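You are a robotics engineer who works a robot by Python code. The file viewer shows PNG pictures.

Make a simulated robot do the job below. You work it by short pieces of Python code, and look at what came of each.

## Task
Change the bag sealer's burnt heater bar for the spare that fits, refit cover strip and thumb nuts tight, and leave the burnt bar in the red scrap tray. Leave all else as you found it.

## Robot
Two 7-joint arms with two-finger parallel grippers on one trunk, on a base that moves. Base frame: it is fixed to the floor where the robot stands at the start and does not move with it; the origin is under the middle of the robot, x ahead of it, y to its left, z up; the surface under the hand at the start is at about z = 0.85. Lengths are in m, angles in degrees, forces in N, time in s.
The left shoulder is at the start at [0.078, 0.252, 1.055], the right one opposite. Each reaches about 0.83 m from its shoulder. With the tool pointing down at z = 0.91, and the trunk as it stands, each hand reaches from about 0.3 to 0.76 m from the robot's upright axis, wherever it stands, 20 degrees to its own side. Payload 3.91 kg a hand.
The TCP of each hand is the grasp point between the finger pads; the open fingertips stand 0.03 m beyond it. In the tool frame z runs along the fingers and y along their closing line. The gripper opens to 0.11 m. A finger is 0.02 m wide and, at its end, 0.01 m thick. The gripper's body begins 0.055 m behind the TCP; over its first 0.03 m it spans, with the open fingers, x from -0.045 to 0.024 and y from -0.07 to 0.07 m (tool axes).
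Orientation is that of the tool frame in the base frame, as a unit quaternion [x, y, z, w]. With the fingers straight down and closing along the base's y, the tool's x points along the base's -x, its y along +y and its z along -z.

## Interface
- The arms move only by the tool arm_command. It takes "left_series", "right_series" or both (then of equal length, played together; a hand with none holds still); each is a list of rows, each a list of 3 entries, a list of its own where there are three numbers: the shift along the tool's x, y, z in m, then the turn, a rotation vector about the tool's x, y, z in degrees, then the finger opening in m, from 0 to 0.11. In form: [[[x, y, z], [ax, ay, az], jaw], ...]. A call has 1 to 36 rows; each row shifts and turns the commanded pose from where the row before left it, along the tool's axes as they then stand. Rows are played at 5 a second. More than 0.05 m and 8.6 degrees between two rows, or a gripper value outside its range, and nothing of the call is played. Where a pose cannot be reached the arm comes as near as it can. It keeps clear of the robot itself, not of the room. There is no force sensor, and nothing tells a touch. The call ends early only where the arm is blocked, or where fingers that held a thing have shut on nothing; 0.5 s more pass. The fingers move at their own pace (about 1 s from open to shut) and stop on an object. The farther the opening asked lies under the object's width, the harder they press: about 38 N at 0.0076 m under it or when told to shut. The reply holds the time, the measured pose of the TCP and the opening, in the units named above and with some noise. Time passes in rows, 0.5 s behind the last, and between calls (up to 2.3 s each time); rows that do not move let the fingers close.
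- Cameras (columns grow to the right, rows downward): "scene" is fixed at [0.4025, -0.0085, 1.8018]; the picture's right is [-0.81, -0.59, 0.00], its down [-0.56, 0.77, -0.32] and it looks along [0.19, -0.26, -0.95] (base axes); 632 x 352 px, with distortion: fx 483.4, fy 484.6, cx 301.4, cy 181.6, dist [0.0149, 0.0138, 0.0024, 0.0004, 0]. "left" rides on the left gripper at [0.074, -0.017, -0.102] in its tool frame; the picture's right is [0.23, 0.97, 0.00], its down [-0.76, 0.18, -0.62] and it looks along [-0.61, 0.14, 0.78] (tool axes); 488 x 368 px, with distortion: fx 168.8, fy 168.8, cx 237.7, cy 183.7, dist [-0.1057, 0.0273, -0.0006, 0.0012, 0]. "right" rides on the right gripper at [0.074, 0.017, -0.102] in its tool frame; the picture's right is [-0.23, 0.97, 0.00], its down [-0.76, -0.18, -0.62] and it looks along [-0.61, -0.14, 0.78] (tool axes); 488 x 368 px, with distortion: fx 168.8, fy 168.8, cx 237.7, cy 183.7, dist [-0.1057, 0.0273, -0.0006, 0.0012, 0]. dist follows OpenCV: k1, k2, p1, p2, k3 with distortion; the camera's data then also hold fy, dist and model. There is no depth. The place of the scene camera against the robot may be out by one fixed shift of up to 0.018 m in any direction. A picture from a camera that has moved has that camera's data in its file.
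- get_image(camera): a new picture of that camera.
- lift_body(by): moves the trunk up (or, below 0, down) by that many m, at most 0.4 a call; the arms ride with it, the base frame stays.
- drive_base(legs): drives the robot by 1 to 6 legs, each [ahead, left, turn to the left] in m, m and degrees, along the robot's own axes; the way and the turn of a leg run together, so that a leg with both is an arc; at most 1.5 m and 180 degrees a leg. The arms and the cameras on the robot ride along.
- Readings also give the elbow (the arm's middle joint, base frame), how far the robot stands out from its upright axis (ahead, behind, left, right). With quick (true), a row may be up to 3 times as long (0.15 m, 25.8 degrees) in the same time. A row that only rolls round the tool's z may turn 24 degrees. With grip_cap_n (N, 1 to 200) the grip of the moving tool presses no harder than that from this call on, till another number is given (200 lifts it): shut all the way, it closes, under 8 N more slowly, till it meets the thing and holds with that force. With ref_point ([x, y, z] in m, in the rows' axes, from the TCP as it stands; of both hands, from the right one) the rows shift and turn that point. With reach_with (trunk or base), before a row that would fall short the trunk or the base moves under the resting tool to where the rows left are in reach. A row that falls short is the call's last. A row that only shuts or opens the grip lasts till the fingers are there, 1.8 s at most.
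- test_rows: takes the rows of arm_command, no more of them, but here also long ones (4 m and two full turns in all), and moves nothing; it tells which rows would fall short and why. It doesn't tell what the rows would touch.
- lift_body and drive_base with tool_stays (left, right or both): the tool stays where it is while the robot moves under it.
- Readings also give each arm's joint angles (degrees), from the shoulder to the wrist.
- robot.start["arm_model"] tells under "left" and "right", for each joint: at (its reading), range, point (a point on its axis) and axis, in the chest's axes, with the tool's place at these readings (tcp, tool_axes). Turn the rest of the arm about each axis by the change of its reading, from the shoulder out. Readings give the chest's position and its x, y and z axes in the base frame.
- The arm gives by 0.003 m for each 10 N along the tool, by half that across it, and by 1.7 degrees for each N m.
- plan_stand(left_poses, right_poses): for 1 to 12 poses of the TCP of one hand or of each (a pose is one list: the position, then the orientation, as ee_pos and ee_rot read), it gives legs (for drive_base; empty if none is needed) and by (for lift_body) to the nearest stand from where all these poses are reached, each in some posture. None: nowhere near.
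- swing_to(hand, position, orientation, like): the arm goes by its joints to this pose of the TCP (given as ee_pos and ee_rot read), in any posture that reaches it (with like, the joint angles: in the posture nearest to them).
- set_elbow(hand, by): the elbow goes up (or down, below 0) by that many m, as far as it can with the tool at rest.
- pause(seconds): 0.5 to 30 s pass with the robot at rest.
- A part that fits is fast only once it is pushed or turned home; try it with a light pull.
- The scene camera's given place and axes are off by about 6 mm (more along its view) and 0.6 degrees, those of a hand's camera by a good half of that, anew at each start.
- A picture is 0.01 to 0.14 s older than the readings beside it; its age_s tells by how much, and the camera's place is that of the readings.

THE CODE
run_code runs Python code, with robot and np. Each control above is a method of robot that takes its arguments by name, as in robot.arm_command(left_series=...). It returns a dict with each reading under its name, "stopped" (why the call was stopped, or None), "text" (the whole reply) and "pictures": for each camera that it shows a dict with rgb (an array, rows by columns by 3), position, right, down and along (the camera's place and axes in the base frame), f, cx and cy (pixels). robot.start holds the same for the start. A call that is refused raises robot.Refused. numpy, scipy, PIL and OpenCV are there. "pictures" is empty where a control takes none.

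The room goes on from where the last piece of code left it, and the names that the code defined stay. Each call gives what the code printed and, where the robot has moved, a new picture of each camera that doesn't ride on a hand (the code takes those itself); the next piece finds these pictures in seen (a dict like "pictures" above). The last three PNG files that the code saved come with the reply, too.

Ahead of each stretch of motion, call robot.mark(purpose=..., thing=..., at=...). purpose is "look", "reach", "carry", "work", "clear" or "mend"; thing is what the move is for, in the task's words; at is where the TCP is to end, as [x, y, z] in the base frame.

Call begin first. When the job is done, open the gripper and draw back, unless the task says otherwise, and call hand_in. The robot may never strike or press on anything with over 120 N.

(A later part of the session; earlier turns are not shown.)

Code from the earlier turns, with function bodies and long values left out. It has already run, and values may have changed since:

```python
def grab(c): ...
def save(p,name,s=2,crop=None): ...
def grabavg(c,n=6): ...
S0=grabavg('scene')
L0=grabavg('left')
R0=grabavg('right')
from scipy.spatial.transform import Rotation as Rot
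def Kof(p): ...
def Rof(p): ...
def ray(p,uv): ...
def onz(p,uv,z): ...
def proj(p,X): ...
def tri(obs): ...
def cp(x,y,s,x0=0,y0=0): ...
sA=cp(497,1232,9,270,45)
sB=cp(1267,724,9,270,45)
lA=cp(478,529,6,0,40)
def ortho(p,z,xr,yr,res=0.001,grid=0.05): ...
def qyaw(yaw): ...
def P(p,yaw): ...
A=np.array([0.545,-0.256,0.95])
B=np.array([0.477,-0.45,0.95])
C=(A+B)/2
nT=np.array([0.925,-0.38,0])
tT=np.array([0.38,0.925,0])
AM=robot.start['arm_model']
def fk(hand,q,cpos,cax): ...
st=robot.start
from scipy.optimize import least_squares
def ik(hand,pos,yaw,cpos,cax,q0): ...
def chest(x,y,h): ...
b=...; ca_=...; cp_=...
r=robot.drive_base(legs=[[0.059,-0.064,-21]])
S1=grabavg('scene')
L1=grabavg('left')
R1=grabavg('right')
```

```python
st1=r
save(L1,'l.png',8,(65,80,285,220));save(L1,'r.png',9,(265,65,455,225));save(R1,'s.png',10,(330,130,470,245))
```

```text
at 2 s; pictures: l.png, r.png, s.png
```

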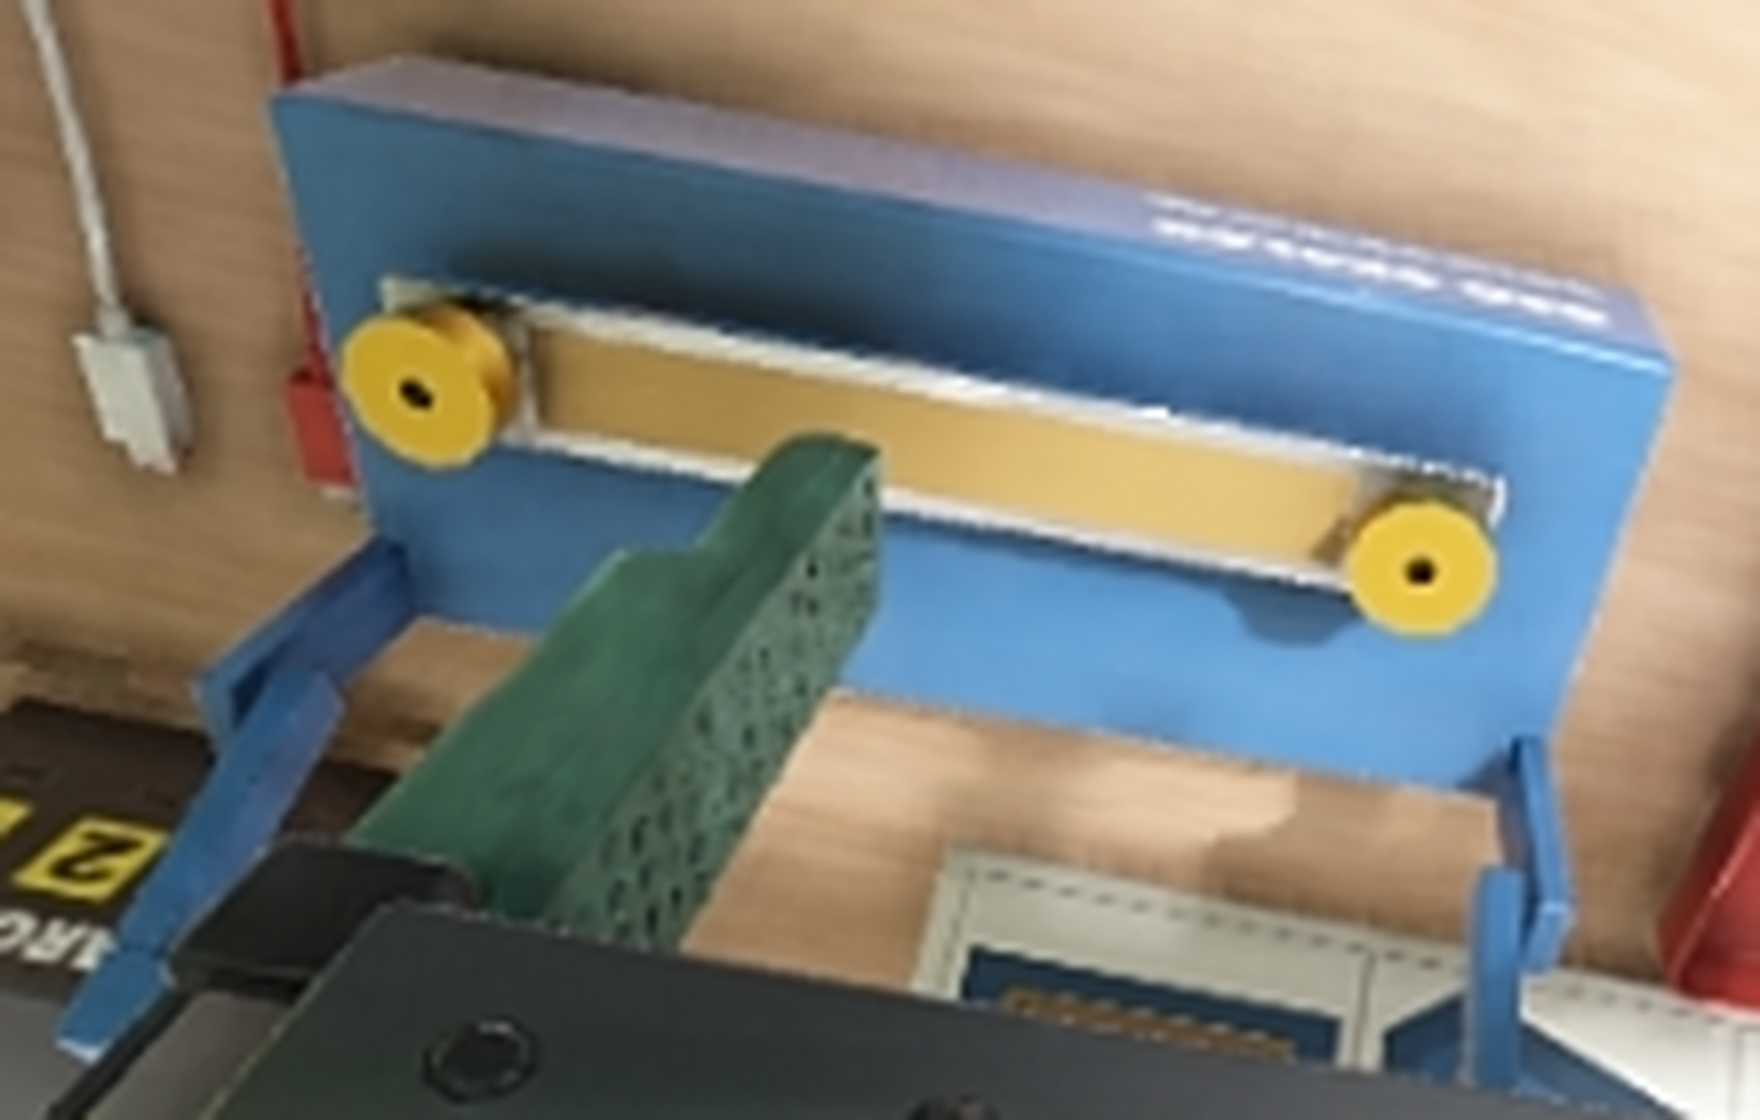

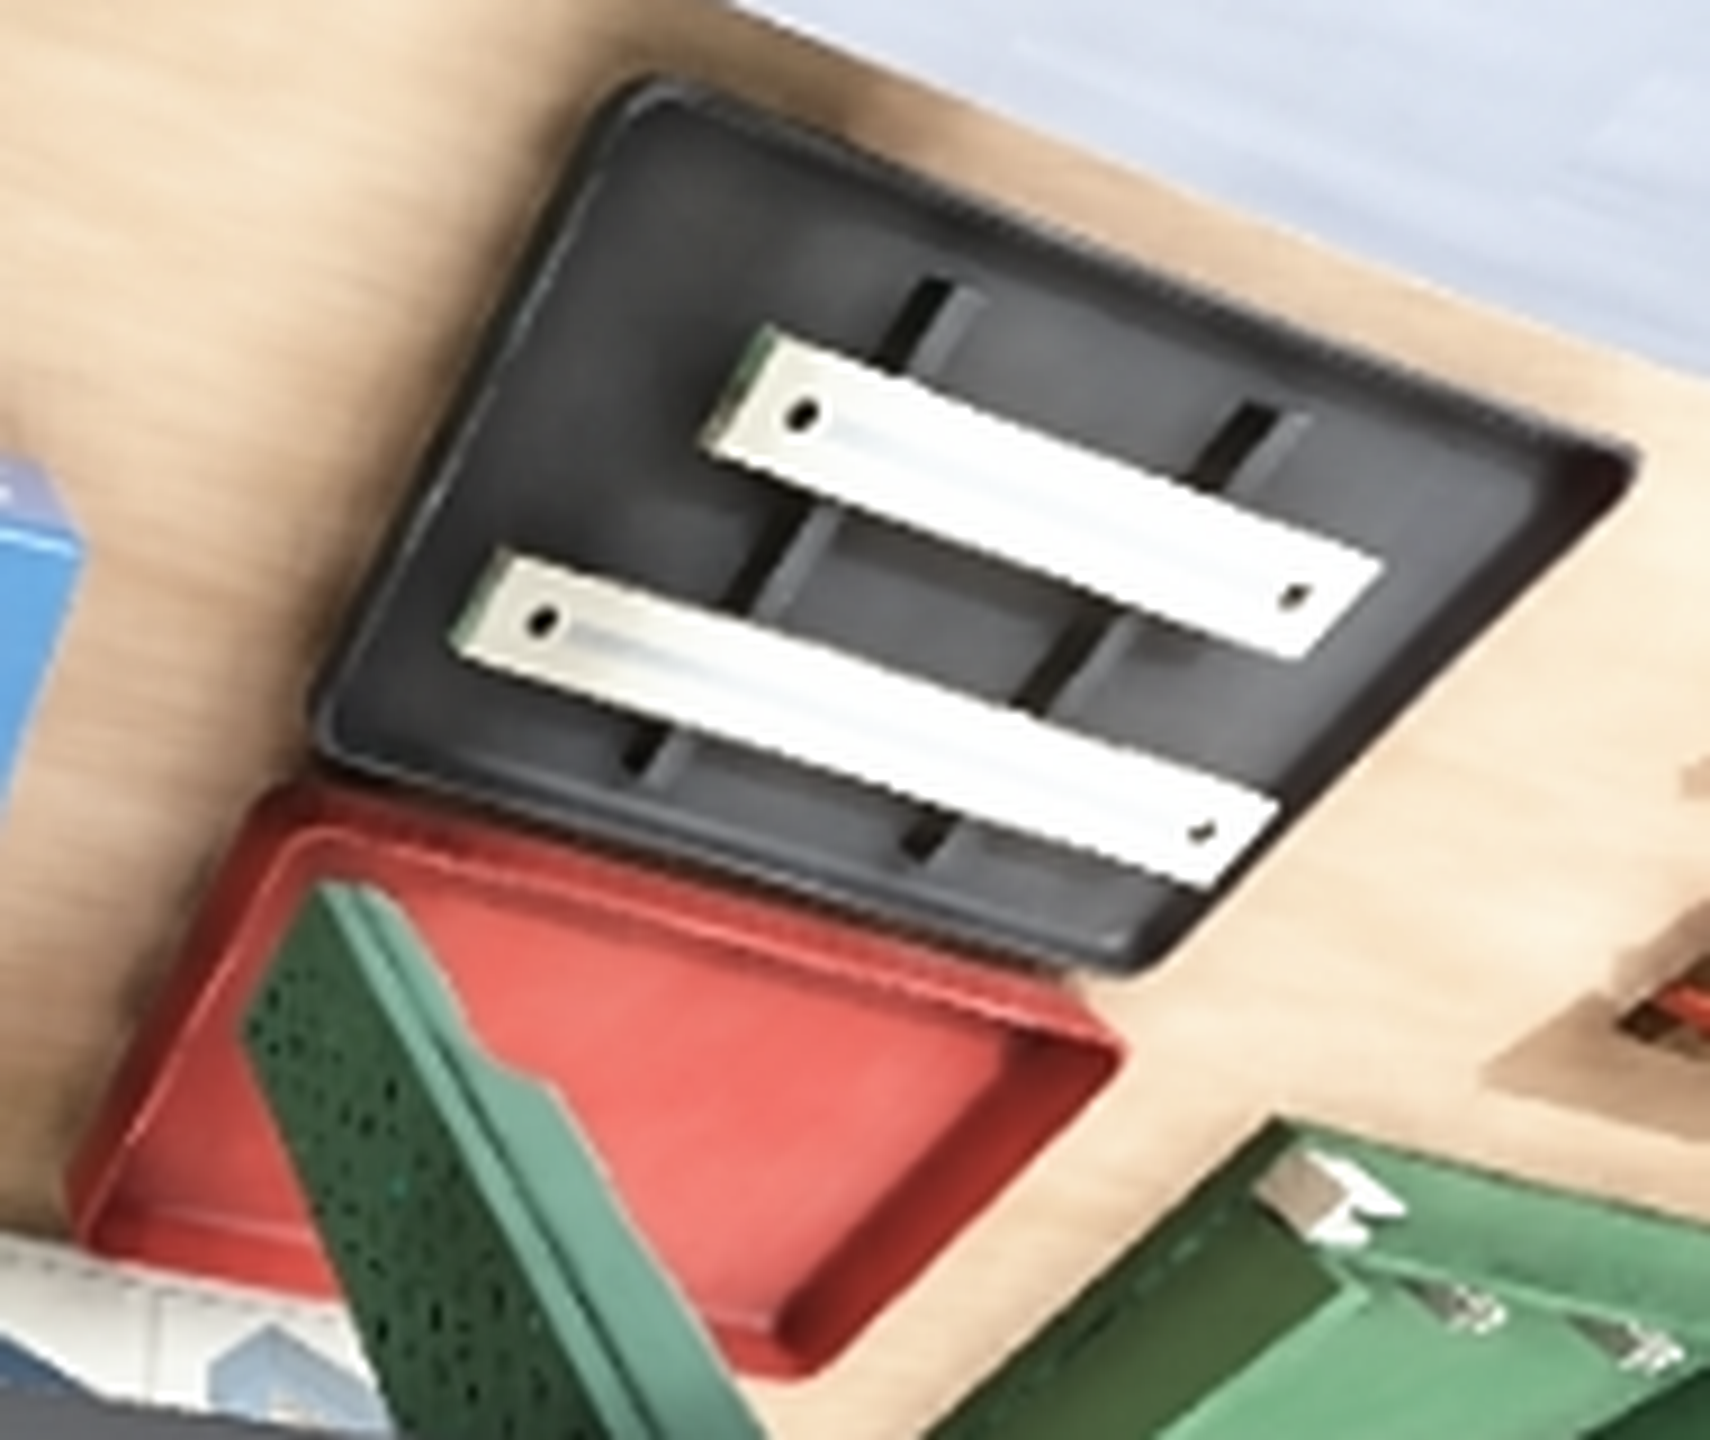

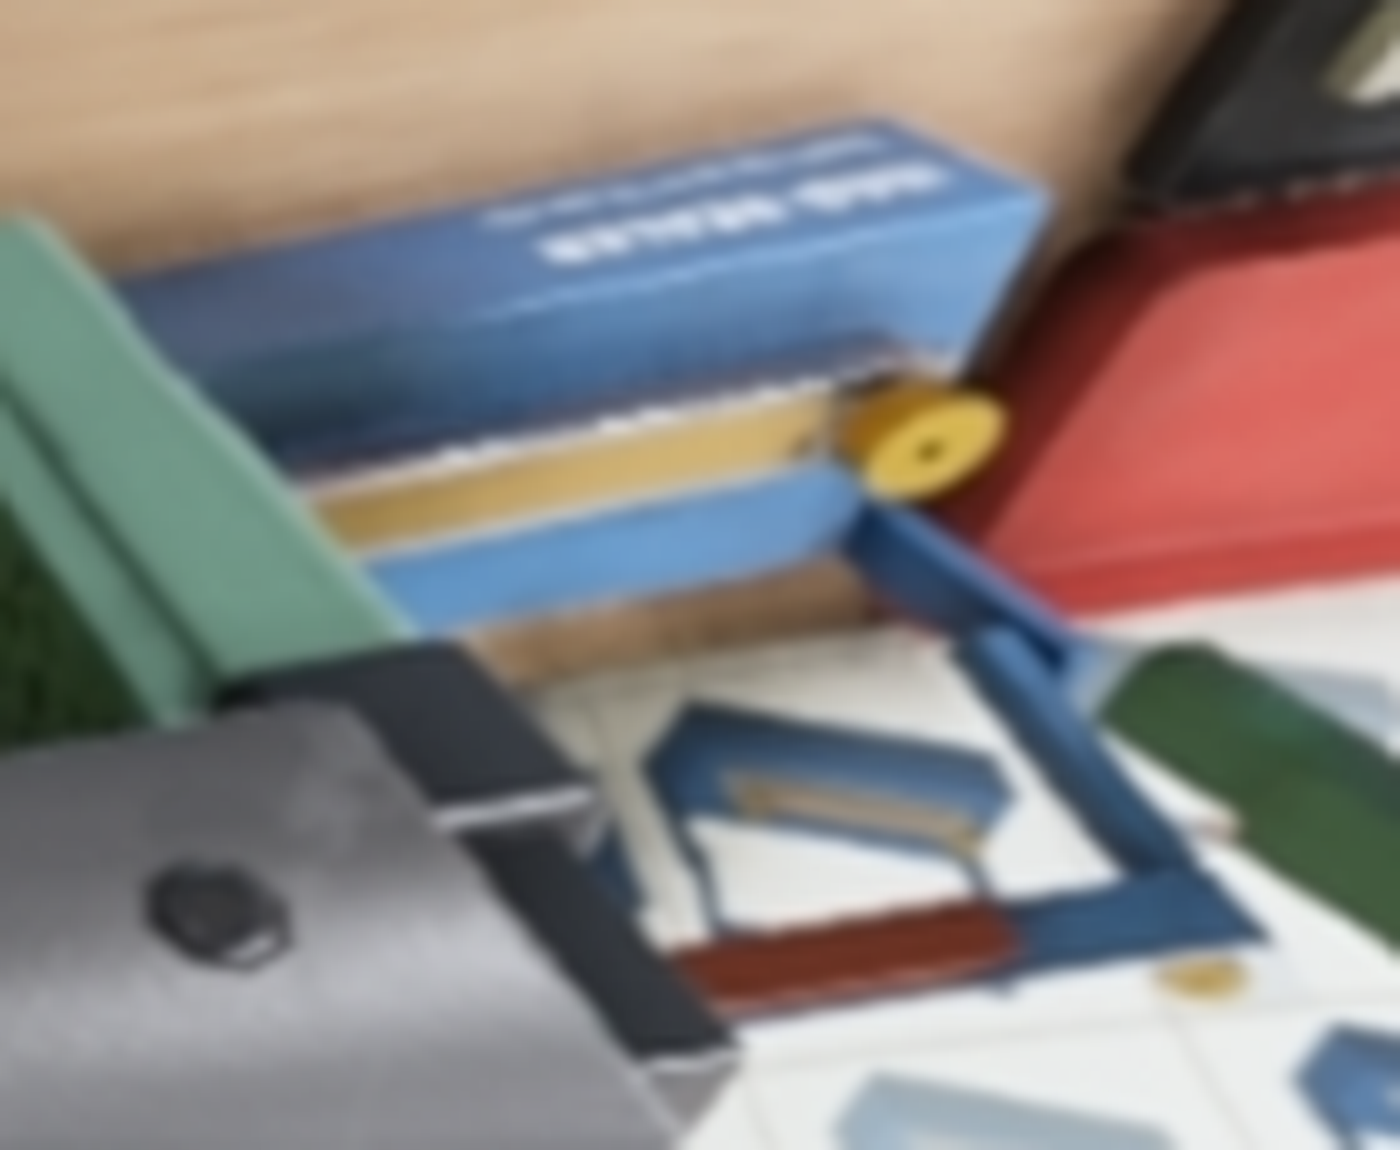

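```python
def blob(p,uv,rad=3.5,it=3,ch=None):
    g=p['rgb'].astype(float); g=g[...,:2].mean(2) if ch is None else g[...,ch]
    g=(g/255)**2.0
    u,v=uv
    yy,xx=np.mgrid[0:g.shape[0],0:g.shape[1]]
    for _ in range(it):
        d=np.hypot(xx-u,yy-v);ring=(d>rad)&(d<rad+1.5);m=d<=rad
        bg=np.median(g[ring]);w=np.clip(bg*0.9-g,0,None)*m
        u,v=(w*xx).sum()/w.sum(),(w*yy).sum()/w.sum()
    return (u,v)
V={'S0':('scene',S0),'S1':('scene',S1),'L0':('left',L0),'L1':('left',L1),'R0':('right',R0),'R1':('right',R1)}
OBS=[]
def ob(pt,v,uv,s=0.5,rad=None):
    if rad: 
        u2=blob(V[v][1],uv,rad)
        if np.hypot(u2[0]-uv[0],u2[1]-uv[1])>0.7: print('moved',pt,v,uv,u2)
        uv=u2
    OBS[:]=[o for o in OBS if not(o[0]==pt and o[1]==v)]
    OBS.append((pt,v,np.array(uv),s))
ob('nA','S0',sA,.25,3);ob('nB','S0',sB,.25,3);ob('nA','L0',lA,.25,4);ob('nA','L1',cp(1420,571,8,65,80),.25,4);ob('nB','L1',cp(417,395,8,65,80),.25,4)
ob('nB','R0',cp(258,434,7,210,130),.3,2.5);ob('nA','R0',cp(777,476,7,210,130),.5);ob('nA','R1',cp(930,450,10,330,130),.3,2.3)
ob('h1','S0',cp(795,768,3),.3,3);ob('h2','S0',cp(513,942,3),.3,3);ob('h3','S1',cp(805,871,3),.7)
for n,u0,u1,u2 in [('h1',(1148,601),(543,622),(1090,322)),('h2',(1596,872),(1201,831),(1441,377)),('h3',(1310,517),(802,414),(1228,223)),('h4',(1635,737),(1294,596),(1490,270))]:
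    ob(n,'L0',cp(*u0,6,0,40),.3,3);ob(n,'L1',cp(*u1,9,265,65),.3,3);ob(n,'R0',cp(*u2,7,210,130),.4)
ob('c1','S0',cp(410,1572,9,270,45),.7);ob('c1','L0',cp(770,448,6,0,40),.7);ob('c1','L1',cp(1674,366,8,65,80),.7);ob('c1','R1',cp(1052,193,10,330,130),.7)
ob('c1b','S0',cp(402,1622,9,270,45),.7);ob('c1b','L0',cp(846,405,6,0,40),.7);ob('c1b','L1',cp(1635,292,8,65,80),.7);ob('c1b','R1',cp(885,115,10,330,130),.7)
ob('c2','S0',cp(1507,828,9,270,45),.7);ob('c2','L1',cp(270,96,8,65,80),.7);ob('c2','R0',cp(128,262,7,210,130),1.5)
ob('c2b','L1',cp(405,55,8,65,80),.7);ob('c2b','R0',cp(142,200,7,210,130),.8);ob('c2b','S0',cp(1458,910,9,270,45),1)
ob('hd1','S0',cp(72,815,9,270,45),1);ob('hd1','L0',cp(380,1045,6,0,40),1);ob('hd1','R1',cp(1272,942,10,330,130),1)
ob('hd2','S0',cp(1220,85,9,270,45),1);ob('hd2','L1',cp(55,1040,8,65,80),1)
ob('pad1','S0',cp(448,738,9,270,45),1);ob('pad1','R1',cp(965,897,10,330,130),1.5);ob('pad1','L0',cp(0,830,6,0,40),3)
CAL={c:np.zeros(6) for c in('scene','left','right')};PT={};DV={}
def corr(p,c,cal=None,dv=None):
    x=(CAL[c] if cal is None else cal)+(0 if dv is None else dv);R=Rof(p);R2=R@Rot.from_rotvec(x[3:]).as_matrix()
    q=dict(p);q['position']=np.array(p['position'])+R@x[:3];q['right'],q['down'],q['along']=R2.T;return q
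def cv_(v): return corr(V[v][1],V[v][0],dv=DV.get(v))
CONS=[lambda P:(P['nA'][2]-P['nB'][2])/0.0005,lambda P:(P['h1'][2]-P['h2'][2])/0.0003,lambda P:(P['h1'][2]-P['h3'][2])/0.0003,lambda P:(P['h1'][2]-P['h4'][2])/0.0003,
 lambda P:(P['c1'][2]-P['c2'][2])/0.0003,lambda P:(P['c1b'][2]-P['c2b'][2])/0.0003,lambda P:(P['c1']-P['c1b'])[:2]/0.0005,lambda P:(P['c2']-P['c2b'])[:2]/0.0005]
VS={'L0':(0.001,0.1),'R0':(0.001,0.1)}
def BA(verbose=True):
    names=sorted({o[0] for o in OBS});cams=list(CAL);vs=[v for v in V if V[v][0]!='scene' and any(o[1]==v for o in OBS)]
    for n in names:
        if n not in PT: PT[n]=tri([(cv_(v),uv) for p,v,uv,s in OBS if p==n])[0]
    x0=np.r_[np.concatenate([CAL[c] for c in cams]),np.concatenate([DV.get(v,np.zeros(6)) for v in vs]),np.concatenate([PT[n] for n in names])]
    byv={v:[o for o in OBS if o[1]==v] for v in V}
    def un(x):
        cal={c:x[6*i:6*i+6] for i,c in enumerate(cams)};dv={v:x[18+6*i:24+6*i] for i,v in enumerate(vs)};k=18+6*len(vs)
        return cal,dv,{n:x[k+3*i:k+3*i+3] for i,n in enumerate(names)}
    def f(x):
        cal,dv,P_=un(x);res=[]
        for v,os_ in byv.items():
            if not os_: continue
            q=corr(V[v][1],V[v][0],cal[V[v][0]],dv.get(v))
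            res.append(((proj(q,[P_[o[0]] for o in os_])-np.array([o[2] for o in os_]))/np.array([o[3] for o in os_])[:,None]).ravel())
        for c in cams: res.append(cal[c]/(np.r_[[0.01]*3,[0.008]*3] if c=='scene' else np.r_[[0.0025]*3,[0.005]*3]))
        for v in vs:
            a,b=VS.get(v,(0.0003,0.06));res.append(dv[v]/np.r_[[a]*3,[np.radians(b)]*3])
        for c in CONS: res.append(np.atleast_1d(c(P_)))
        return np.concatenate(res)
    r=least_squares(f,x0,x_scale=0.001);cal,dv,P_=un(r.x);CAL.update(cal);DV.update(dv);PT.update(P_)
    sd=un(np.sqrt(np.diag(np.linalg.inv(r.jac.T@r.jac))))
    print('cost',r.cost*2,len(r.fun)-len(x0))
    for c in cams: print(c,cal[c][:3]*1000,np.degrees(cal[c][3:]),'sd',(sd[0][c][:3]*1000).round(1))
    if verbose:
        for n in names: print(n,P_[n],(sd[2][n]*1000).round(1),' '.join('%s:%.1f'%(v,np.linalg.norm(proj(cv_(v),P_[n])[0]-uv)) for p,v,uv,s in OBS if p==n))
BA()
for a,b in [('nA','nB'),('h2','h1'),('h4','h3'),('c1','c2')]:
    d=PT[a]-PT[b];print(a,b,np.linalg.norm(d),-np.degrees(np.arctan2(d[0],d[1])))
ps=[grab('left') for _ in range(5)];print([p['position'] for p in ps],[p['along'] for p in ps])
```

```text
cost 20.777612168621232 61
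scene [-9.9584  1.5337  9.2401] [-0.1478 -0.2657  0.352 ] sd [4.9 5.1 4.2]
left [ 0.8499  0.5095 -0.6075] [-0.0387 -0.0813 -0.1795] sd [1.8 2.  2.1]
right [-0.6247 -0.3513 -0.0147] [-0.0911  0.0807  0.1378] sd [2. 2. 2.]
c1 [ 0.5247 -0.1946  0.9009] [2.9 2.1 3. ] S0:0.3 L0:0.2 L1:0.4 R1:0.5
c1b [ 0.5246 -0.1947  0.8523] [2.9 2.1 3.3] S0:0.3 L0:0.3 L1:0.8 R1:0.3
c2 [ 0.4244 -0.4756  0.9008] [2.6 2.5 3. ] S0:0.1 L1:0.3 R0:1.2
c2b [ 0.4243 -0.4756  0.8524] [2.6 2.5 3.3] L1:0.1 R0:0.3 S0:0.5
h1 [ 0.5651 -0.0868  0.8713] [3.1 2.3 3.1] S0:0.2 L0:0.2 L1:0.1 R0:0.2
h2 [0.6414 0.0994 0.8712] [3.7 3.2 3.1] S0:0.1 L0:0.0 L1:0.1 R0:0.3
h3 [ 0.5239 -0.0381  0.8713] [2.9 2.4 3.1] S1:1.6 L0:0.1 L1:0.2 R0:0.1
h4 [0.5774 0.0924 0.8713] [3.3 3.1 3.1] L0:0.1 L1:0.1 R0:0.1
hd1 [ 0.6456 -0.2482  1.036 ] [3.5 2.4 2.6] S0:1.0 L0:0.7 R1:0.9
hd2 [ 0.5512 -0.5064  1.0407] [3.4 4.1 3.6] S0:0.1 L1:0.1
nA [ 0.5449 -0.2536  0.9449] [2.9 1.9 2.6] S0:0.1 L0:0.1 L1:0.0 R0:0.1 R1:0.1
nB [ 0.4774 -0.443   0.9449] [2.6 2.2 2.7] S0:0.0 L1:0.0 R0:0.1
pad1 [ 0.5965 -0.3063  1.0294] [3.4 2.6 3.1] S0:0.5 R1:0.5 L0:1.6
nA nB 0.2011192382279427 -19.634295717626937
h2 h1 0.2012248953634935 -22.298281943937663
h4 h3 0.14109411529159863 -22.317044119557337
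c1 c2 0.29833370887955524 -19.642202454429274
[array([ 0.4163, -0.2431,  1.1903]), array([ 0.4163, -0.2431,  1.1903]), array([ 0.4163, -0.2431,  1.1903]), array([ 0.4163, -0.2431,  1.1903]), array([ 0.4163, -0.2431,  1.1903])] [array([ 0.6181, -0.0859, -0.7814]), array([ 0.6181, -0.0859, -0.7814]), array([ 0.6181, -0.0859, -0.7814]), array([ 0.6181, -0.0859, -0.7814]), array([ 0.6181, -0.0859, -0.7814])]
at 2 s; pictures: none, as the robot has not moved
```

```python
def pose(r,h): return np.array(r[h+'_ee_pos']),Rot.from_quat(r[h+'_ee_rot']).as_matrix()
def totool(p,r,h):
    t,R=pose(r,h);q=dict(p);q['position']=R.T@(p['position']-t)
    for k in('right','down','along'):q[k]=R.T@p[k]
    return q
for p,r_,h in [(L0,st,'left'),(L1,st1,'left'),(R0,st,'right'),(R1,st1,'right')]:
    q=totool(p,r_,h);print(q['position'],q['right'],q['down'],q['along'])
LT=totool(L1,st1,'left')
def onax(p,uv,ax,val):
    o,d=ray(p,uv);return o+d*(val-o[ax])/d[ax]
for nm,u in dict(pl1=(335,582),pl2=(243,712),pl3=(1075,690),pl4=(1147,815),b1=(225,735),b2=(100,885),b3=(0,997),b4=(1160,840),b5=(1260,985),b6=(1340,1100),car=(215,660)).items():
    print(nm,[onax(LT,cp(*u,3),0,x) for x in (0.024,0.02,0.016)])
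for nm,u in dict(f1=(523,410),f2=(523,462),f3=(903,490),f4=(876,540)).items(): print(nm,onax(LT,cp(*u,3),2,0.03))
yawS=-19.63;nS=np.array([np.cos(np.radians(yawS)),np.sin(np.radians(yawS)),0]);tS=np.array([-nS[1],nS[0],0])
def rel(X): d=np.array(X)-PT['nA'];return np.array([d@nS,d@tS,X[2]])
Sc=cv_('S0')
def onplane(p,uv,X0,n):
    o,d=ray(p,uv);return o+d*((X0-o)@n)/(d@n)
# symmetric pairs in the scene picture
for nm,(u1,u2) in dict(padlow=((448,738),(1027,368)),padtop=((440,697),(1022,322)),padback=((378,630),(955,262)),bar=((72,815),(1220,85)),barback=((42,762),(1182,50)),barlow=((135,835),(1150,200))).items():
    best=min(np.arange(0.95,1.12,0.0005),key=lambda z:abs(rel(onz(Sc,cp(*u1,9,270,45),z))[1]+rel(onz(Sc,cp(*u2,9,270,45),z))[1]+0.2011))
    print(nm,rel(onz(Sc,cp(*u1,9,270,45),best)),rel(onz(Sc,cp(*u2,9,270,45),best)))
save(S0,'s.png',9,(505,35,632,205))
```

```text
[ 0.0737 -0.0188 -0.1005] [0.226  0.9742 0.0001] [-0.7621  0.1768 -0.6229] [-0.6069  0.1407  0.7823]
[ 0.0737 -0.0187 -0.1001] [0.2265 0.9741 0.0004] [-0.761   0.1772 -0.6241] [-0.6079  0.1411  0.7814]
[ 0.0738  0.0176 -0.1011] [-0.227   0.9739  0.    ] [-0.7612 -0.1774 -0.6237] [-0.6074 -0.1416  0.7816]
[ 0.0735  0.0181 -0.0996] [-0.2256  0.9742 -0.0005] [-0.7618 -0.1767 -0.6231] [-0.6072 -0.1402  0.782 ]
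pl1 [array([ 0.024 , -0.0557, -0.056 ]), array([ 0.02  , -0.0587, -0.0525]), array([ 0.016 , -0.0617, -0.0489])]
pl2 [array([ 0.024 , -0.0544, -0.0747]), array([ 0.02  , -0.0573, -0.0727]), array([ 0.016 , -0.0602, -0.0706])]
pl3 [array([ 0.024 ,  0.0514, -0.0546]), array([ 0.02 ,  0.057, -0.051]), array([ 0.016 ,  0.0626, -0.0473])]
pl4 [array([ 0.024 ,  0.0502, -0.0745]), array([ 0.02  ,  0.0558, -0.0725]), array([ 0.016 ,  0.0613, -0.0704])]
b1 [array([ 0.024 , -0.0544, -0.0772]), array([ 0.02  , -0.0573, -0.0754]), array([ 0.016 , -0.0601, -0.0735])]
b2 [array([ 0.024 , -0.054 , -0.0892]), array([ 0.02  , -0.0569, -0.0883]), array([ 0.016 , -0.0597, -0.0874])]
b3 [array([ 0.024 , -0.0534, -0.0943]), array([ 0.02  , -0.0562, -0.0939]), array([ 0.016 , -0.059 , -0.0934])]
b4 [array([ 0.024 ,  0.0498, -0.0777]), array([ 0.02  ,  0.0553, -0.0758]), array([ 0.016 ,  0.0608, -0.074 ])]
b5 [array([ 0.024 ,  0.0501, -0.0912]), array([ 0.02  ,  0.0557, -0.0905]), array([ 0.016 ,  0.0612, -0.0897])]
b6 [array([ 0.024 ,  0.0492, -0.0977]), array([ 0.02  ,  0.0547, -0.0975]), array([ 0.016 ,  0.0602, -0.0973])]
car [array([ 0.024 , -0.0608, -0.0696]), array([ 0.02  , -0.0642, -0.0672]), array([ 0.016 , -0.0676, -0.0647])]
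f1 [ 0.0091 -0.0575  0.03  ]
f2 [-0.0074 -0.0574  0.03  ]
f3 [0.0089 0.0551 0.03  ]
f4 [-0.0107  0.055   0.03  ]
padlow [ 0.0655 -0.0308  1.0315] [ 0.0656 -0.1704  1.0315]
padtop [ 0.0689 -0.0309  1.0435] [ 0.0698 -0.1701  1.0435]
padback [ 0.0892 -0.0309  1.038 ] [ 0.09   -0.1701  1.038 ]
bar [0.0916 0.0381 1.0355] [ 0.0928 -0.2392  1.0355]
barback [0.1039 0.0367 1.0355] [ 0.1035 -0.238   1.0355]
barlow [0.0917 0.0249 1.0085] [ 0.0904 -0.2258  1.0085]
at 2 s; pictures: s.png
```

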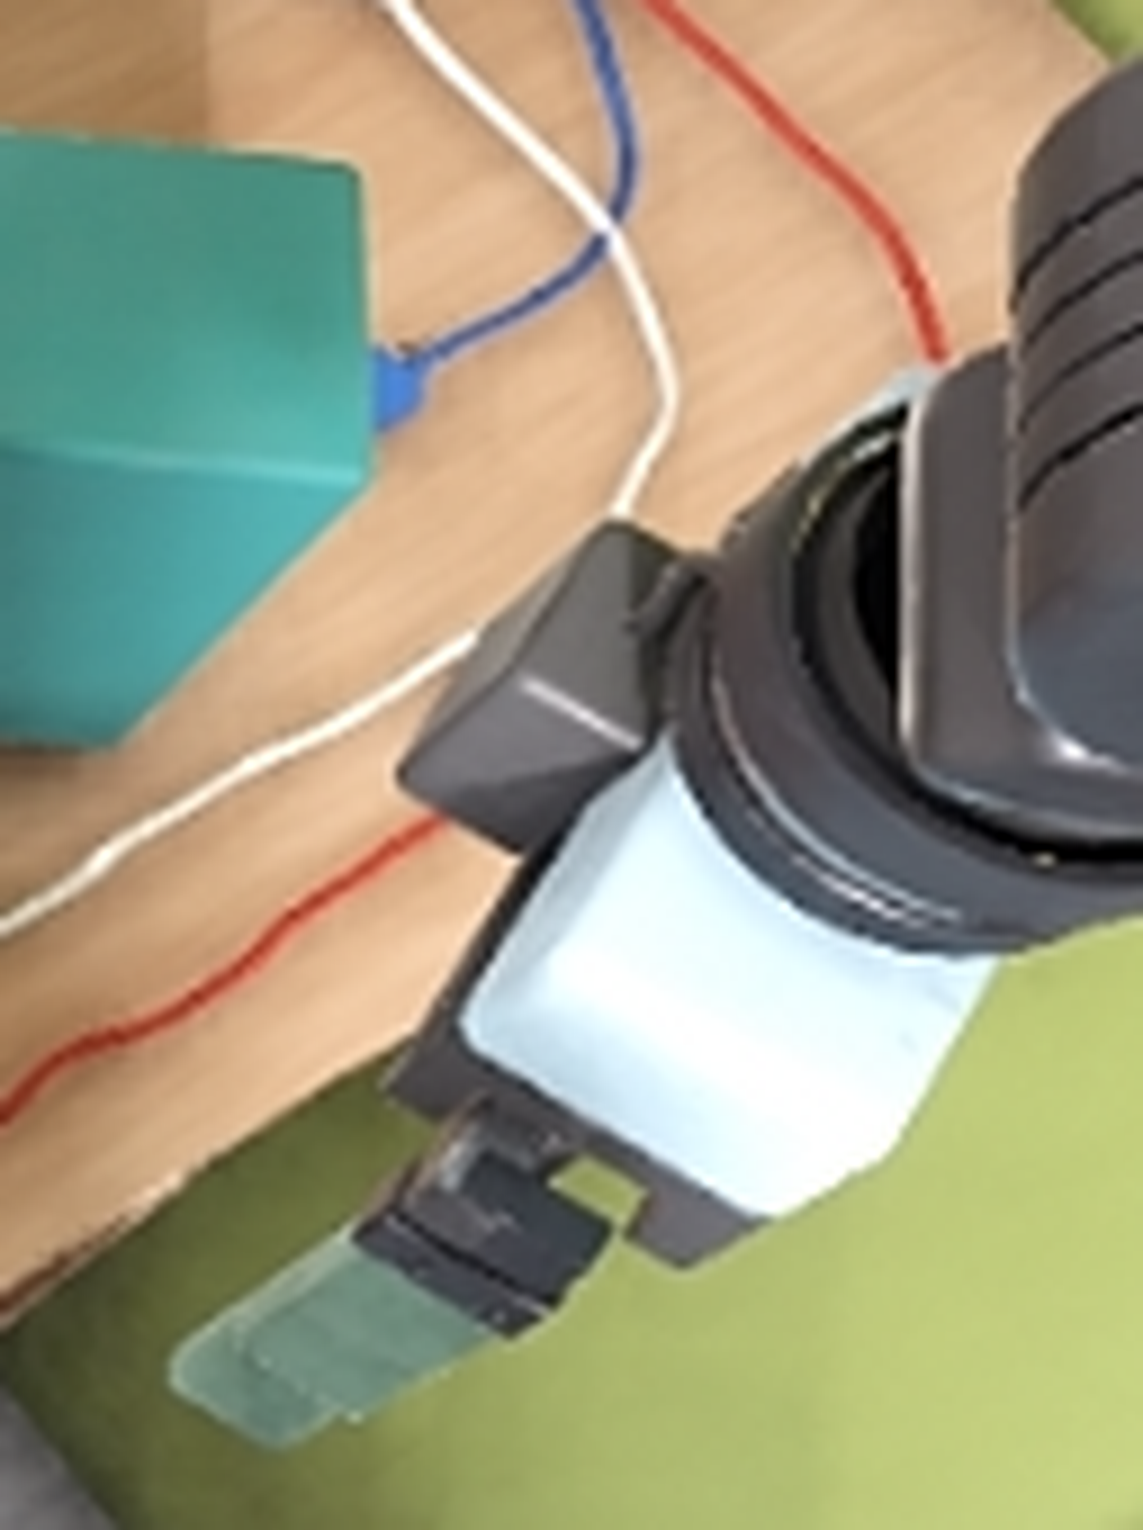

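```python
from scipy.spatial.transform import Slerp
def Rpsi(psi): return Rot.from_quat(qyaw(yawS+psi)).as_matrix()
def psiof(R): return (np.degrees(np.arctan2(-R[1,0],-R[0,0]))-yawS+180)%360-180
CMD={h:dict(p=pose(st1,h)[0],R=pose(st1,h)[1],psi=psiof(pose(st1,h)[1]),jaw=0.11) for h in('left','right')}
LAST=st1;LOG=[]
def ease(s): return 0.35*s+0.65*(0.5-0.5*np.cos(np.pi*s))
def plan(h,pts,psi=None,jaw=None,v=0.03,rr=(0,1),jr=(0,0.7),n=None,rnd=0.025):
    c=CMD[h];W=[c['p']]+[np.array(p,float) for p in pts]
    psi=c['psi'] if psi is None else psi;jaw=c['jaw'] if jaw is None else jaw
    D=[W[0]]
    for i in range(1,len(W)-1):
        a,b=W[i-1]-W[i],W[i+1]-W[i];ra=min(rnd,np.linalg.norm(a)*.45);rb=min(rnd,np.linalg.norm(b)*.45)
        p0=W[i]+a/np.linalg.norm(a)*ra;p2=W[i]+b/np.linalg.norm(b)*rb
        D+=[(1-u)**2*p0+2*u*(1-u)*W[i]+u*u*p2 for u in np.linspace(0,1,9)]
    D=np.array(D+[W[-1]]);s=np.r_[0,np.cumsum(np.linalg.norm(np.diff(D,axis=0),axis=1))];Ltot=s[-1]
    tilt=Rot.from_matrix(c['R']@Rpsi(c['psi']).T).as_rotvec()
    n=n or max(2,int(np.ceil(Ltot*1.37/v)))
    while True:
        rows=[];p,R=c['p'],c['R'];ok=True
        for k in range(1,n+1):
            u=ease(k/n);pk=np.array([np.interp(u*Ltot,s,D[:,j]) for j in range(3)])
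            w=np.clip((k/n-rr[0])/(rr[1]-rr[0]),0,1);w=0.6*w+0.4*ease(w)
            Rk=Rot.from_rotvec(tilt*(1-w)).as_matrix()@Rpsi(c['psi']+(psi-c['psi'])*w)
            d=R.T@(pk-p);a=Rot.from_matrix(R.T@Rk).as_rotvec(degrees=True)
            if np.linalg.norm(d)>0.049 or np.linalg.norm(a)>8.5: ok=False;break
            j=c['jaw']+(jaw-c['jaw'])*np.clip((k/n-jr[0])/(jr[1]-jr[0]),0,1)
            rows.append([d.tolist(),a.tolist(),float(j)]);p,R=pk,Rk
        if ok: return rows
        n+=1
def show(r,hs):
    for h in hs:
        p,R=pose(r,h);c=CMD[h]
        print('t',r['time'],h,'pos',p,'rel',rel(p),'psi %.2f'%psiof(R),'err mm',((p-c['p'])*1000).round(1),'rot',Rot.from_matrix(R@c['R'].T).as_rotvec(degrees=True).round(2),'gap',r[h+'_finger_gap'],'q',r[h+'_joint angles'],'STOP:',r['stopped'])
    if r['stopped']: print(r['text'])
def play(left=None,right=None,**kw):
    global LAST
    S={h:list(x) for h,x in(('left',left),('right',right)) if x}
    n=max(len(x) for x in S.values())
    for h in S: S[h]+= [[[0,0,0],[0,0,0],S[h][-1][2]]]*(n-len(S[h]))
    r=robot.arm_command(**{h+'_series':x for h,x in S.items()},**kw)
    for h,x in S.items():
        c=CMD[h]
        for d,a,j in x:
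            c['p']=c['p']+c['R']@np.array(d);c['R']=c['R']@Rot.from_rotvec(a,degrees=True).as_matrix();c['jaw']=j
            c['psi']+=(psiof(c['R'])-c['psi']+180)%360-180
    LAST=r;LOG.append(r);show(r,S);return r
def go(h,pts,**kw):
    k2={k:kw.pop(k) for k in('grip_cap_n',) if k in kw}
    return play(**{h:plan(h,pts,**kw)},**k2)
def at(n_,t_,z): return np.r_[(PT['nA']+n_*nS+t_*tS)[:2],z]
VR={}
def view(name,h):
    p=grabavg(h,4);V[name]=(h,p);VR[name]=(LAST,dict(CMD[h]));q=totool(p,LAST,h);print(name,'cam in tool',q['position'],'vs cmd',CMD[h]['R'].T@(p['position']-CMD[h]['p']));return p
tgt=at(0,0,0.995)
rows=plan('left',[at(-0.003,0,1.04),tgt],psi=-58,jaw=0.056,jr=(0,0.5),v=0.022);print(len(rows))
print(robot.test_rows(left_series=rows+[[[0,0,0.033],[0,0,0],0.056],[[0,0,0],[0,0,-165],0.03],[[0,0,0],[0,0,-165],0.03]])['text'])
robot.mark(purpose='reach',thing='left thumb nut',at=at(0,0,0.963).tolist())
r=play(left=rows);print(r['pictures'].keys())
L2=view('L2','left');save(L2,'l.png',3.5)
```

```text
8
every row is in reach
t 3.8 left pos [ 0.5425 -0.2526  0.9932] rel [-0.0026  0.0001  0.9932] psi -58.03 err mm [-2.4  1.  -1.8] rot [-0.16 -0.02 -0.03] gap 0.0558 q [134.9, 11.1, -84.7, 81.1, -79.2, 99.1, -165.1] STOP: None
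dict_keys([])
L2 cam in tool [ 0.0721 -0.0178 -0.1019] vs cmd [ 0.0738 -0.0199 -0.0999]
at 4 s; pictures: scene, l.png
```

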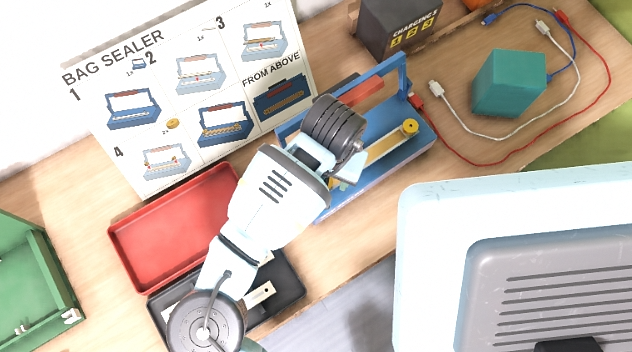

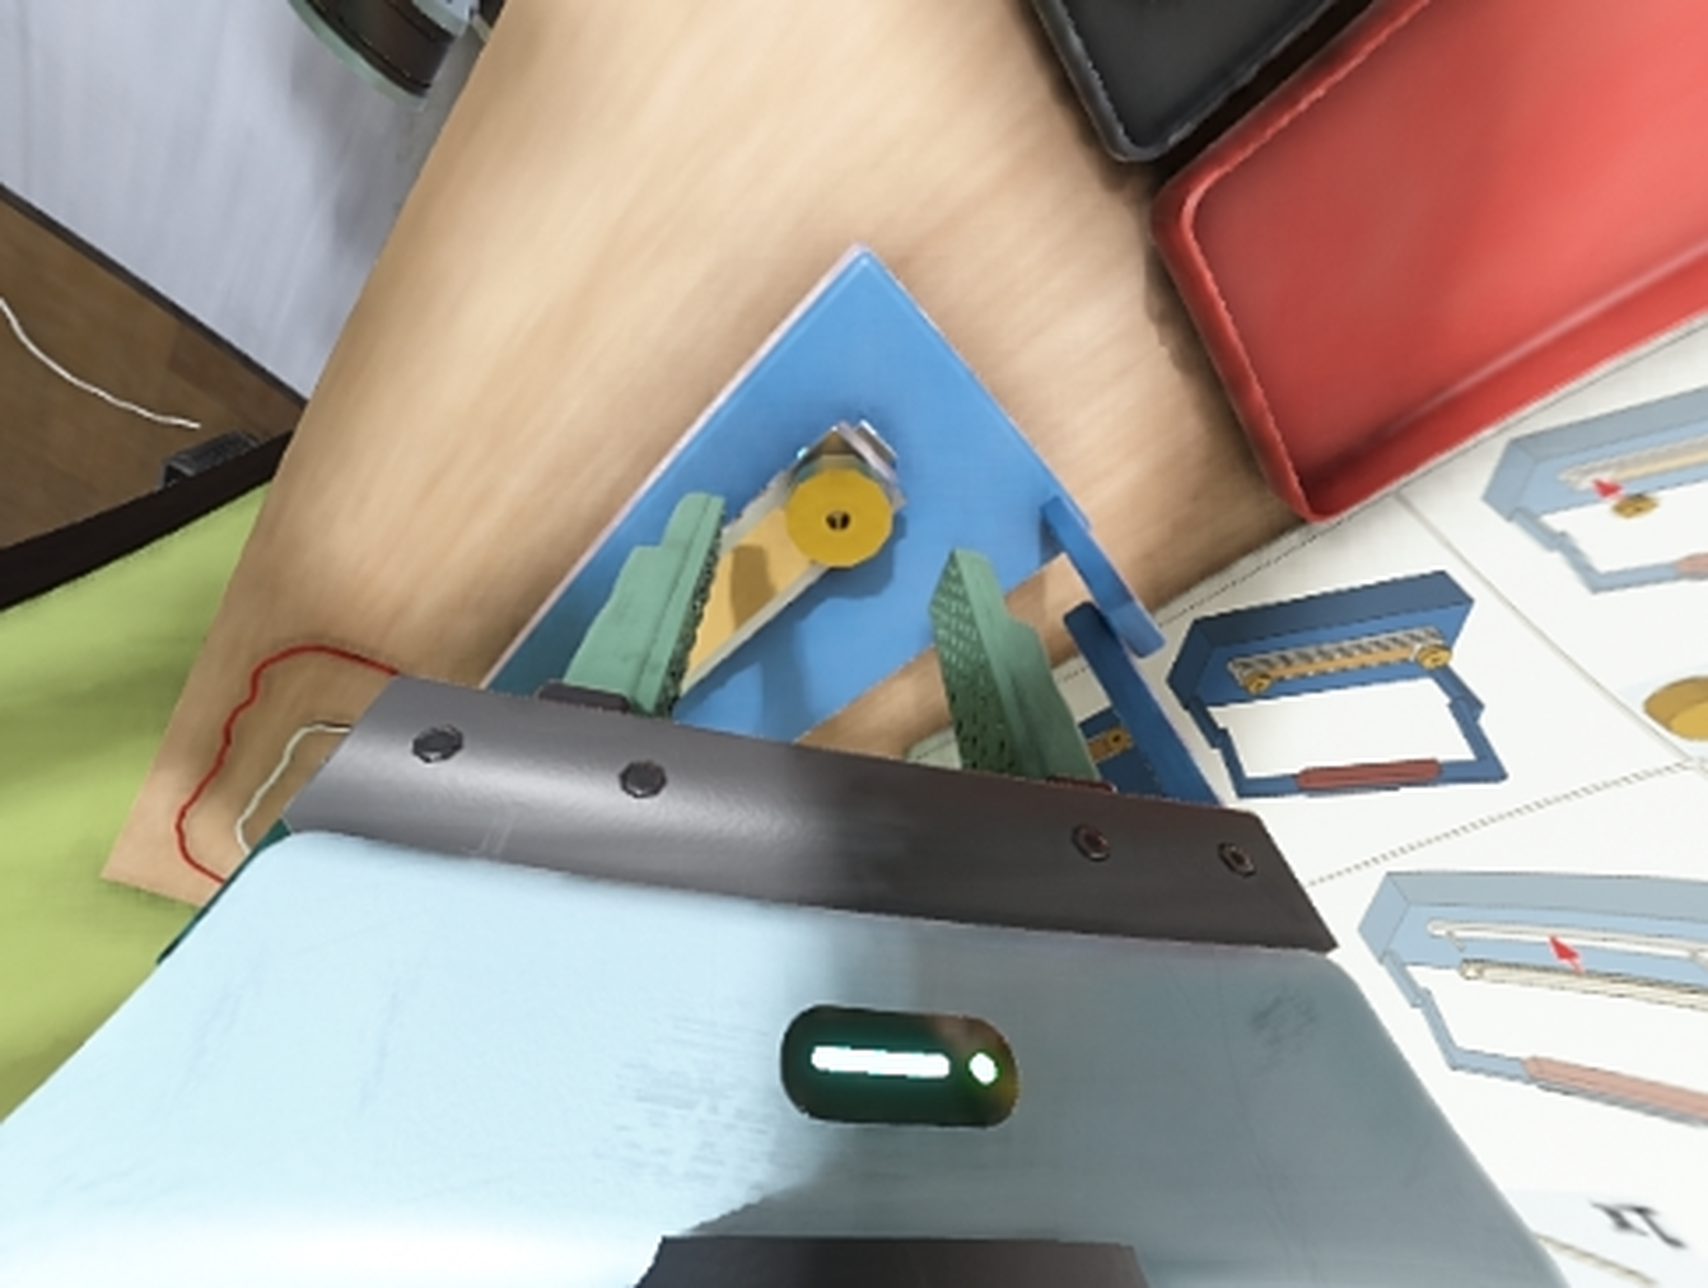

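```python
save(L2,'l.png',11,(165,60,305,180))
for r_ in (st,st1,LAST):
    print(fk('left',r_['left_joint angles'],np.array(r_['chest position']),r_['chest axes'])[0],r_['left_ee_pos'],r_['chest position'],r_['robot x, y, heading'])
print(onz(cv_('L2'),cp(838,520,3.5),0.9449))
```

```text
[ 0.4778 -0.0072  1.0896] [0.4789, -0.0074, 1.0893] [0.0603, 0.0006, 1.0664] [0.0006, 0.0012, -0.0]
[ 0.4932 -0.2511  1.0894] [0.4918, -0.252, 1.0902] [0.1064, -0.0937, 1.0662] [0.0454, -0.0724, -21.0]
[ 0.5441 -0.2525  0.9935] [0.5425, -0.2526, 0.9932] [0.1065, -0.0935, 1.066] [0.0455, -0.0725, -21.0]
[ 0.5438 -0.2536  0.9449]
at 4 s; pictures: l.png
```

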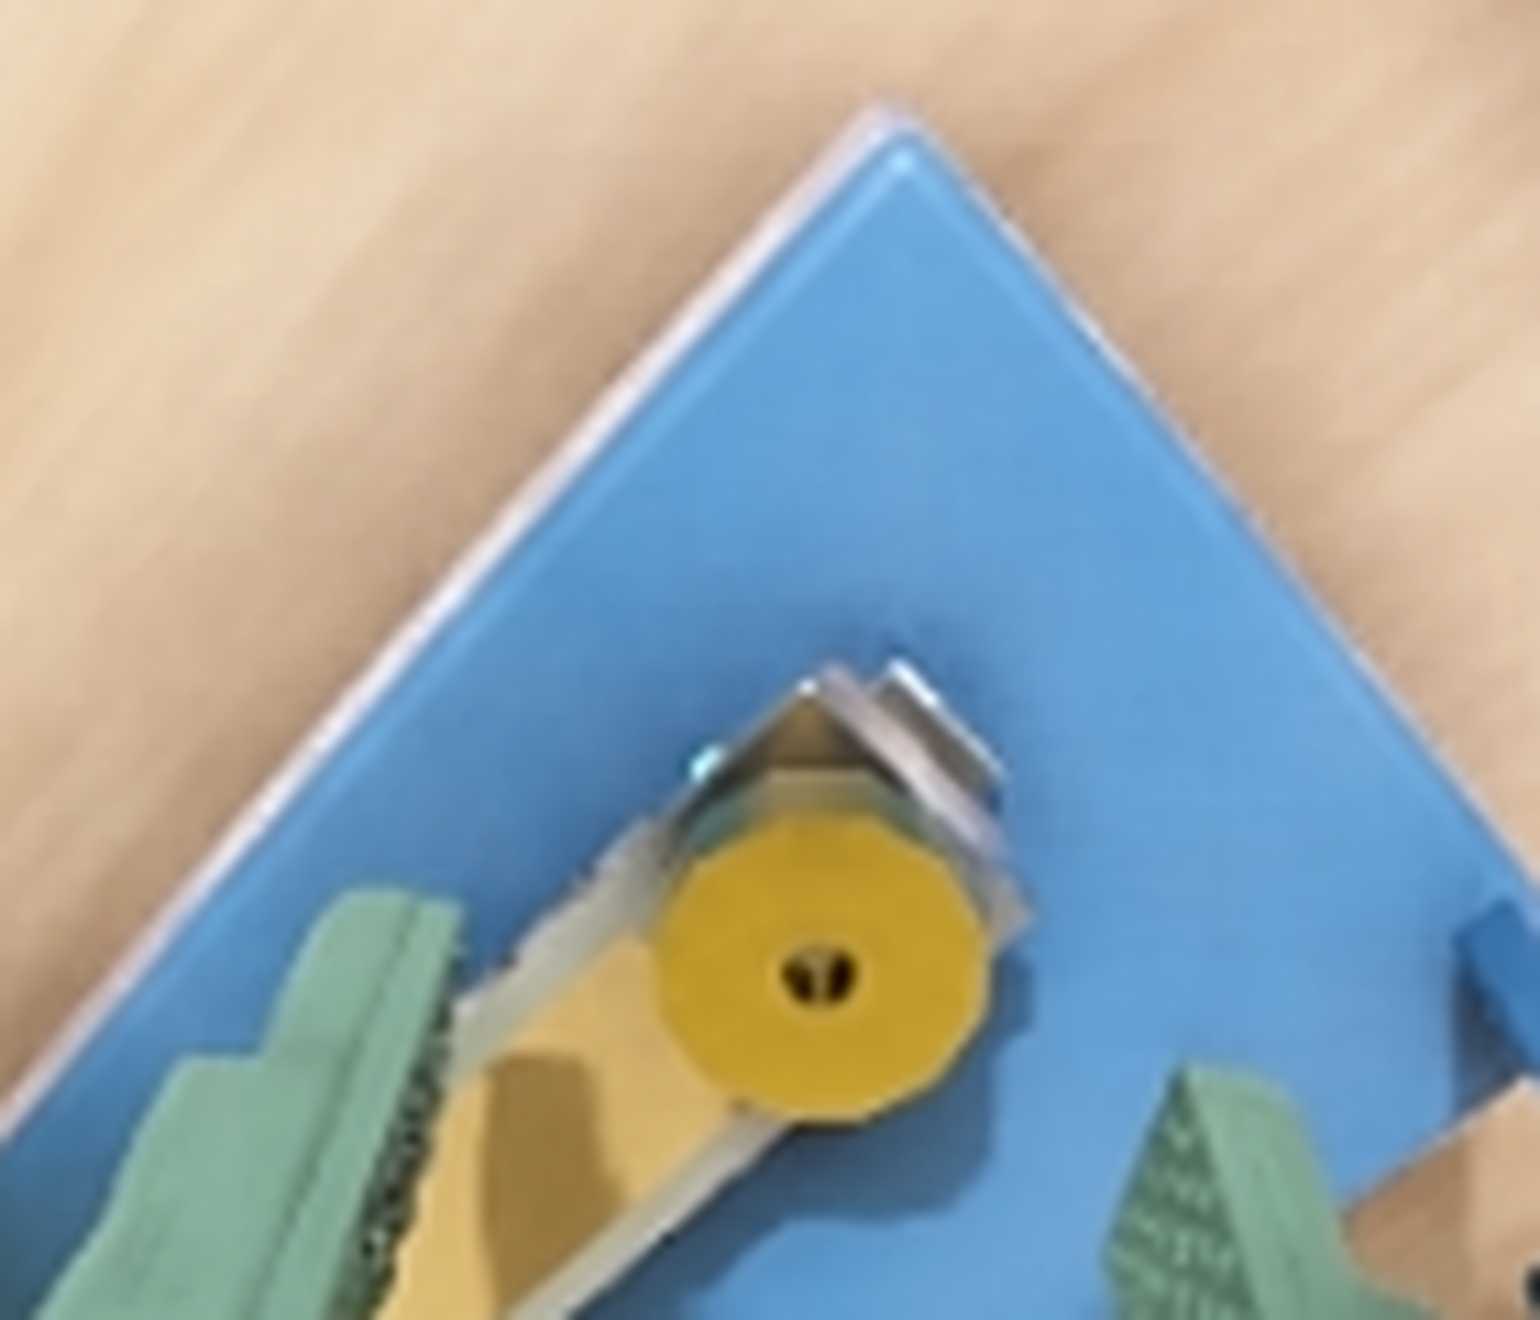

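```python
c2_=lambda x,y:cp(x,y,11,165,60)
ob('nA','L2',c2_(820,976),.25);ob('c1','L2',c2_(902,122),.8)
ob('k1','L2',c2_(810,680),.6);ob('k1','L1',cp(1503,481,8,65,80),.7);ob('k1','L0',cp(577,484,6,0,40),.8);ob('k1','S0',cp(483,1360,9,270,45),.7)
ob('k2','L2',c2_(1026,925),.7);ob('k2','S0',cp(400,1240,9,270,45),.7);ob('k2','L0',cp(556,575,6,0,40),1)
ob('k3','L1',cp(381,277,8,65,80),.6);ob('k3','S0',cp(1345,780,9,270,45),.6);ob('k3','R0',cp(204,364,7,210,130),.8)
BA()
for k in('k1','k2','k3','c1','c2'):print(k,rel(PT[k]))
q=cv_('L2');z=PT['nA'][2]
E=np.array([onz(q,c2_(*u),z) for u in [(655,975),(992,975),(820,812),(820,1125),(770,815),(862,815),(945,860),(990,935),(985,1020),(940,1085),(865,1122),(785,1122),(705,1085),(660,1015),(660,930),(700,858)]])
d=E-PT['nA'];print(np.linalg.norm(d,axis=1),np.degrees(np.arctan2(d@tS,d@nS))%30)
e=onz(q,c2_(815,813),z)
for h in(0.01,0.012,0.014,0.016,0.018):print(h,(proj(q,e-[0,0,h])[0]-[165,60]+.5)*11)
def campose(p,h):
    Rn=np.array([[0.2265,0.974,0],[-0.7615,0.1771,-0.6235],[-0.6073,0.1412,0.7818]]).T
    if h=='right': Rn=np.array([[-0.2265,0.974,0],[-0.7615,-0.1771,-0.6235],[-0.6073,-0.1412,0.7818]]).T
    u,s,vt=np.linalg.svd(Rn);R=Rof(p)@(u@vt).T
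    return p['position']-R@np.array([0.074,-0.0172 if h=='left' else 0.0172,-0.102]),R
for v in('L0','L1','L2'):print(v,campose(V[v][1],'left')[0])
def intool(p,h):
    t,R=campose(p,h);q=corr(p,h);q['position']=R.T@(q['position']-t)
    for k in('right','down','along'):q[k]=R.T@q[k]
    return q
LT=intool(L2,'left');print([onz(LT,c2_(*u),0.03) for u in[(464,903),(1182,1066),(1101,1250)]])
```

```text
cost 29.384431523202895 76
scene [-9.7835  2.0517  9.3477] [-0.17   -0.2793  0.2981] sd [4.5 4.9 3.5]
left [ 1.6178  0.2314 -0.9877] [-0.0377 -0.0414 -0.2057] sd [0.9 1.5 1.7]
right [ 0.1968 -0.3609  0.1159] [-0.0527  0.1552  0.1189] sd [1.7 1.9 1.9]
c1 [ 0.5237 -0.1932  0.9018] [0.9 0.9 2.6] S0:0.4 L0:0.3 L1:0.6 R1:0.2 L2:1.0
c1b [ 0.5238 -0.1935  0.8534] [1.  0.9 2.8] S0:0.4 L0:0.4 L1:0.9 R1:0.2
c2 [ 0.4241 -0.4741  0.9017] [1.2 1.6 2.6] S0:0.0 L1:0.3 R0:1.3
c2b [ 0.4241 -0.4741  0.8534] [1.2 1.6 2.8] L1:0.1 R0:0.3 S0:0.6
h1 [ 0.5643 -0.086   0.872 ] [1.2 1.1 2.7] S0:0.2 L0:0.2 L1:0.1 R0:0.2
h2 [0.6404 0.1    0.872 ] [1.8 1.8 2.7] S0:0.1 L0:0.0 L1:0.1 R0:0.3
h3 [ 0.5231 -0.0374  0.8721] [1.2 1.2 2.7] S1:1.6 L0:0.2 L1:0.2 R0:0.1
h4 [0.5765 0.093  0.8721] [1.6 1.8 2.7] L0:0.1 L1:0.1 R0:0.1
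hd1 [ 0.6449 -0.2471  1.0365] [1.7 1.4 2.5] S0:1.0 L0:0.8 R1:0.9
hd2 [ 0.551  -0.5054  1.0408] [2.  3.6 3.5] S0:0.1 L1:0.1
k1 [ 0.5341 -0.2339  0.9293] [1. 1. 3.] L2:0.2 L1:0.1 L0:0.4 S0:0.3
k2 [ 0.5621 -0.2447  0.933 ] [1.5 1.8 4.4] L2:0.3 S0:0.6 L0:0.7
k3 [ 0.4587 -0.4547  0.921 ] [1.2 2.2 3.6] L1:0.3 S0:0.7 R0:0.9
nA [ 0.5443 -0.2526  0.9455] [0.8 0.8 2.3] S0:0.1 L0:0.1 L1:0.1 R0:0.1 R1:0.1 L2:0.1
nB [ 0.477  -0.4417  0.9456] [0.9 1.2 2.3] S0:0.1 L1:0.1 R0:0.1
pad1 [ 0.5959 -0.3052  1.0299] [1.9 1.8 3. ] S0:0.5 R1:0.5 L0:1.5
k1 [-0.0159  0.0142  0.9293]
k2 [0.0141 0.0134 0.933 ]
k3 [-0.0127 -0.2191  0.921 ]
c1 [-0.0393  0.049   0.9018]
c2 [-0.0388 -0.249   0.9017]
[0.0147 0.0153 0.0153 0.0155 0.0156 0.0154 0.0153 0.0154 0.0155 0.0158 0.0158 0.0155 0.0154 0.015  0.0148 0.0152] [15.0697 15.6964 15.6802 15.4373  1.37    2.3728  1.2479  0.3033 28.8855  0.2233  0.9895  3.2144  1.774   0.5084 27.8716 28.2252]
0.01 [815.5776 770.3024]
0.012 [815.5924 762.1766]
0.014 [815.6069 754.2105]
0.016 [815.6212 746.3995]
0.018 [815.6353 738.7393]
L0 [ 0.4791 -0.009   1.0877]
L1 [ 0.4916 -0.2536  1.0884]
L2 [ 0.5422 -0.2544  0.993 ]
[array([ 0.0097, -0.0278,  0.03  ]), array([0.0089, 0.031 , 0.03  ]), array([-0.01  ,  0.0304,  0.03  ])]
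at 4 s; pictures: none, as the robot has not moved
```

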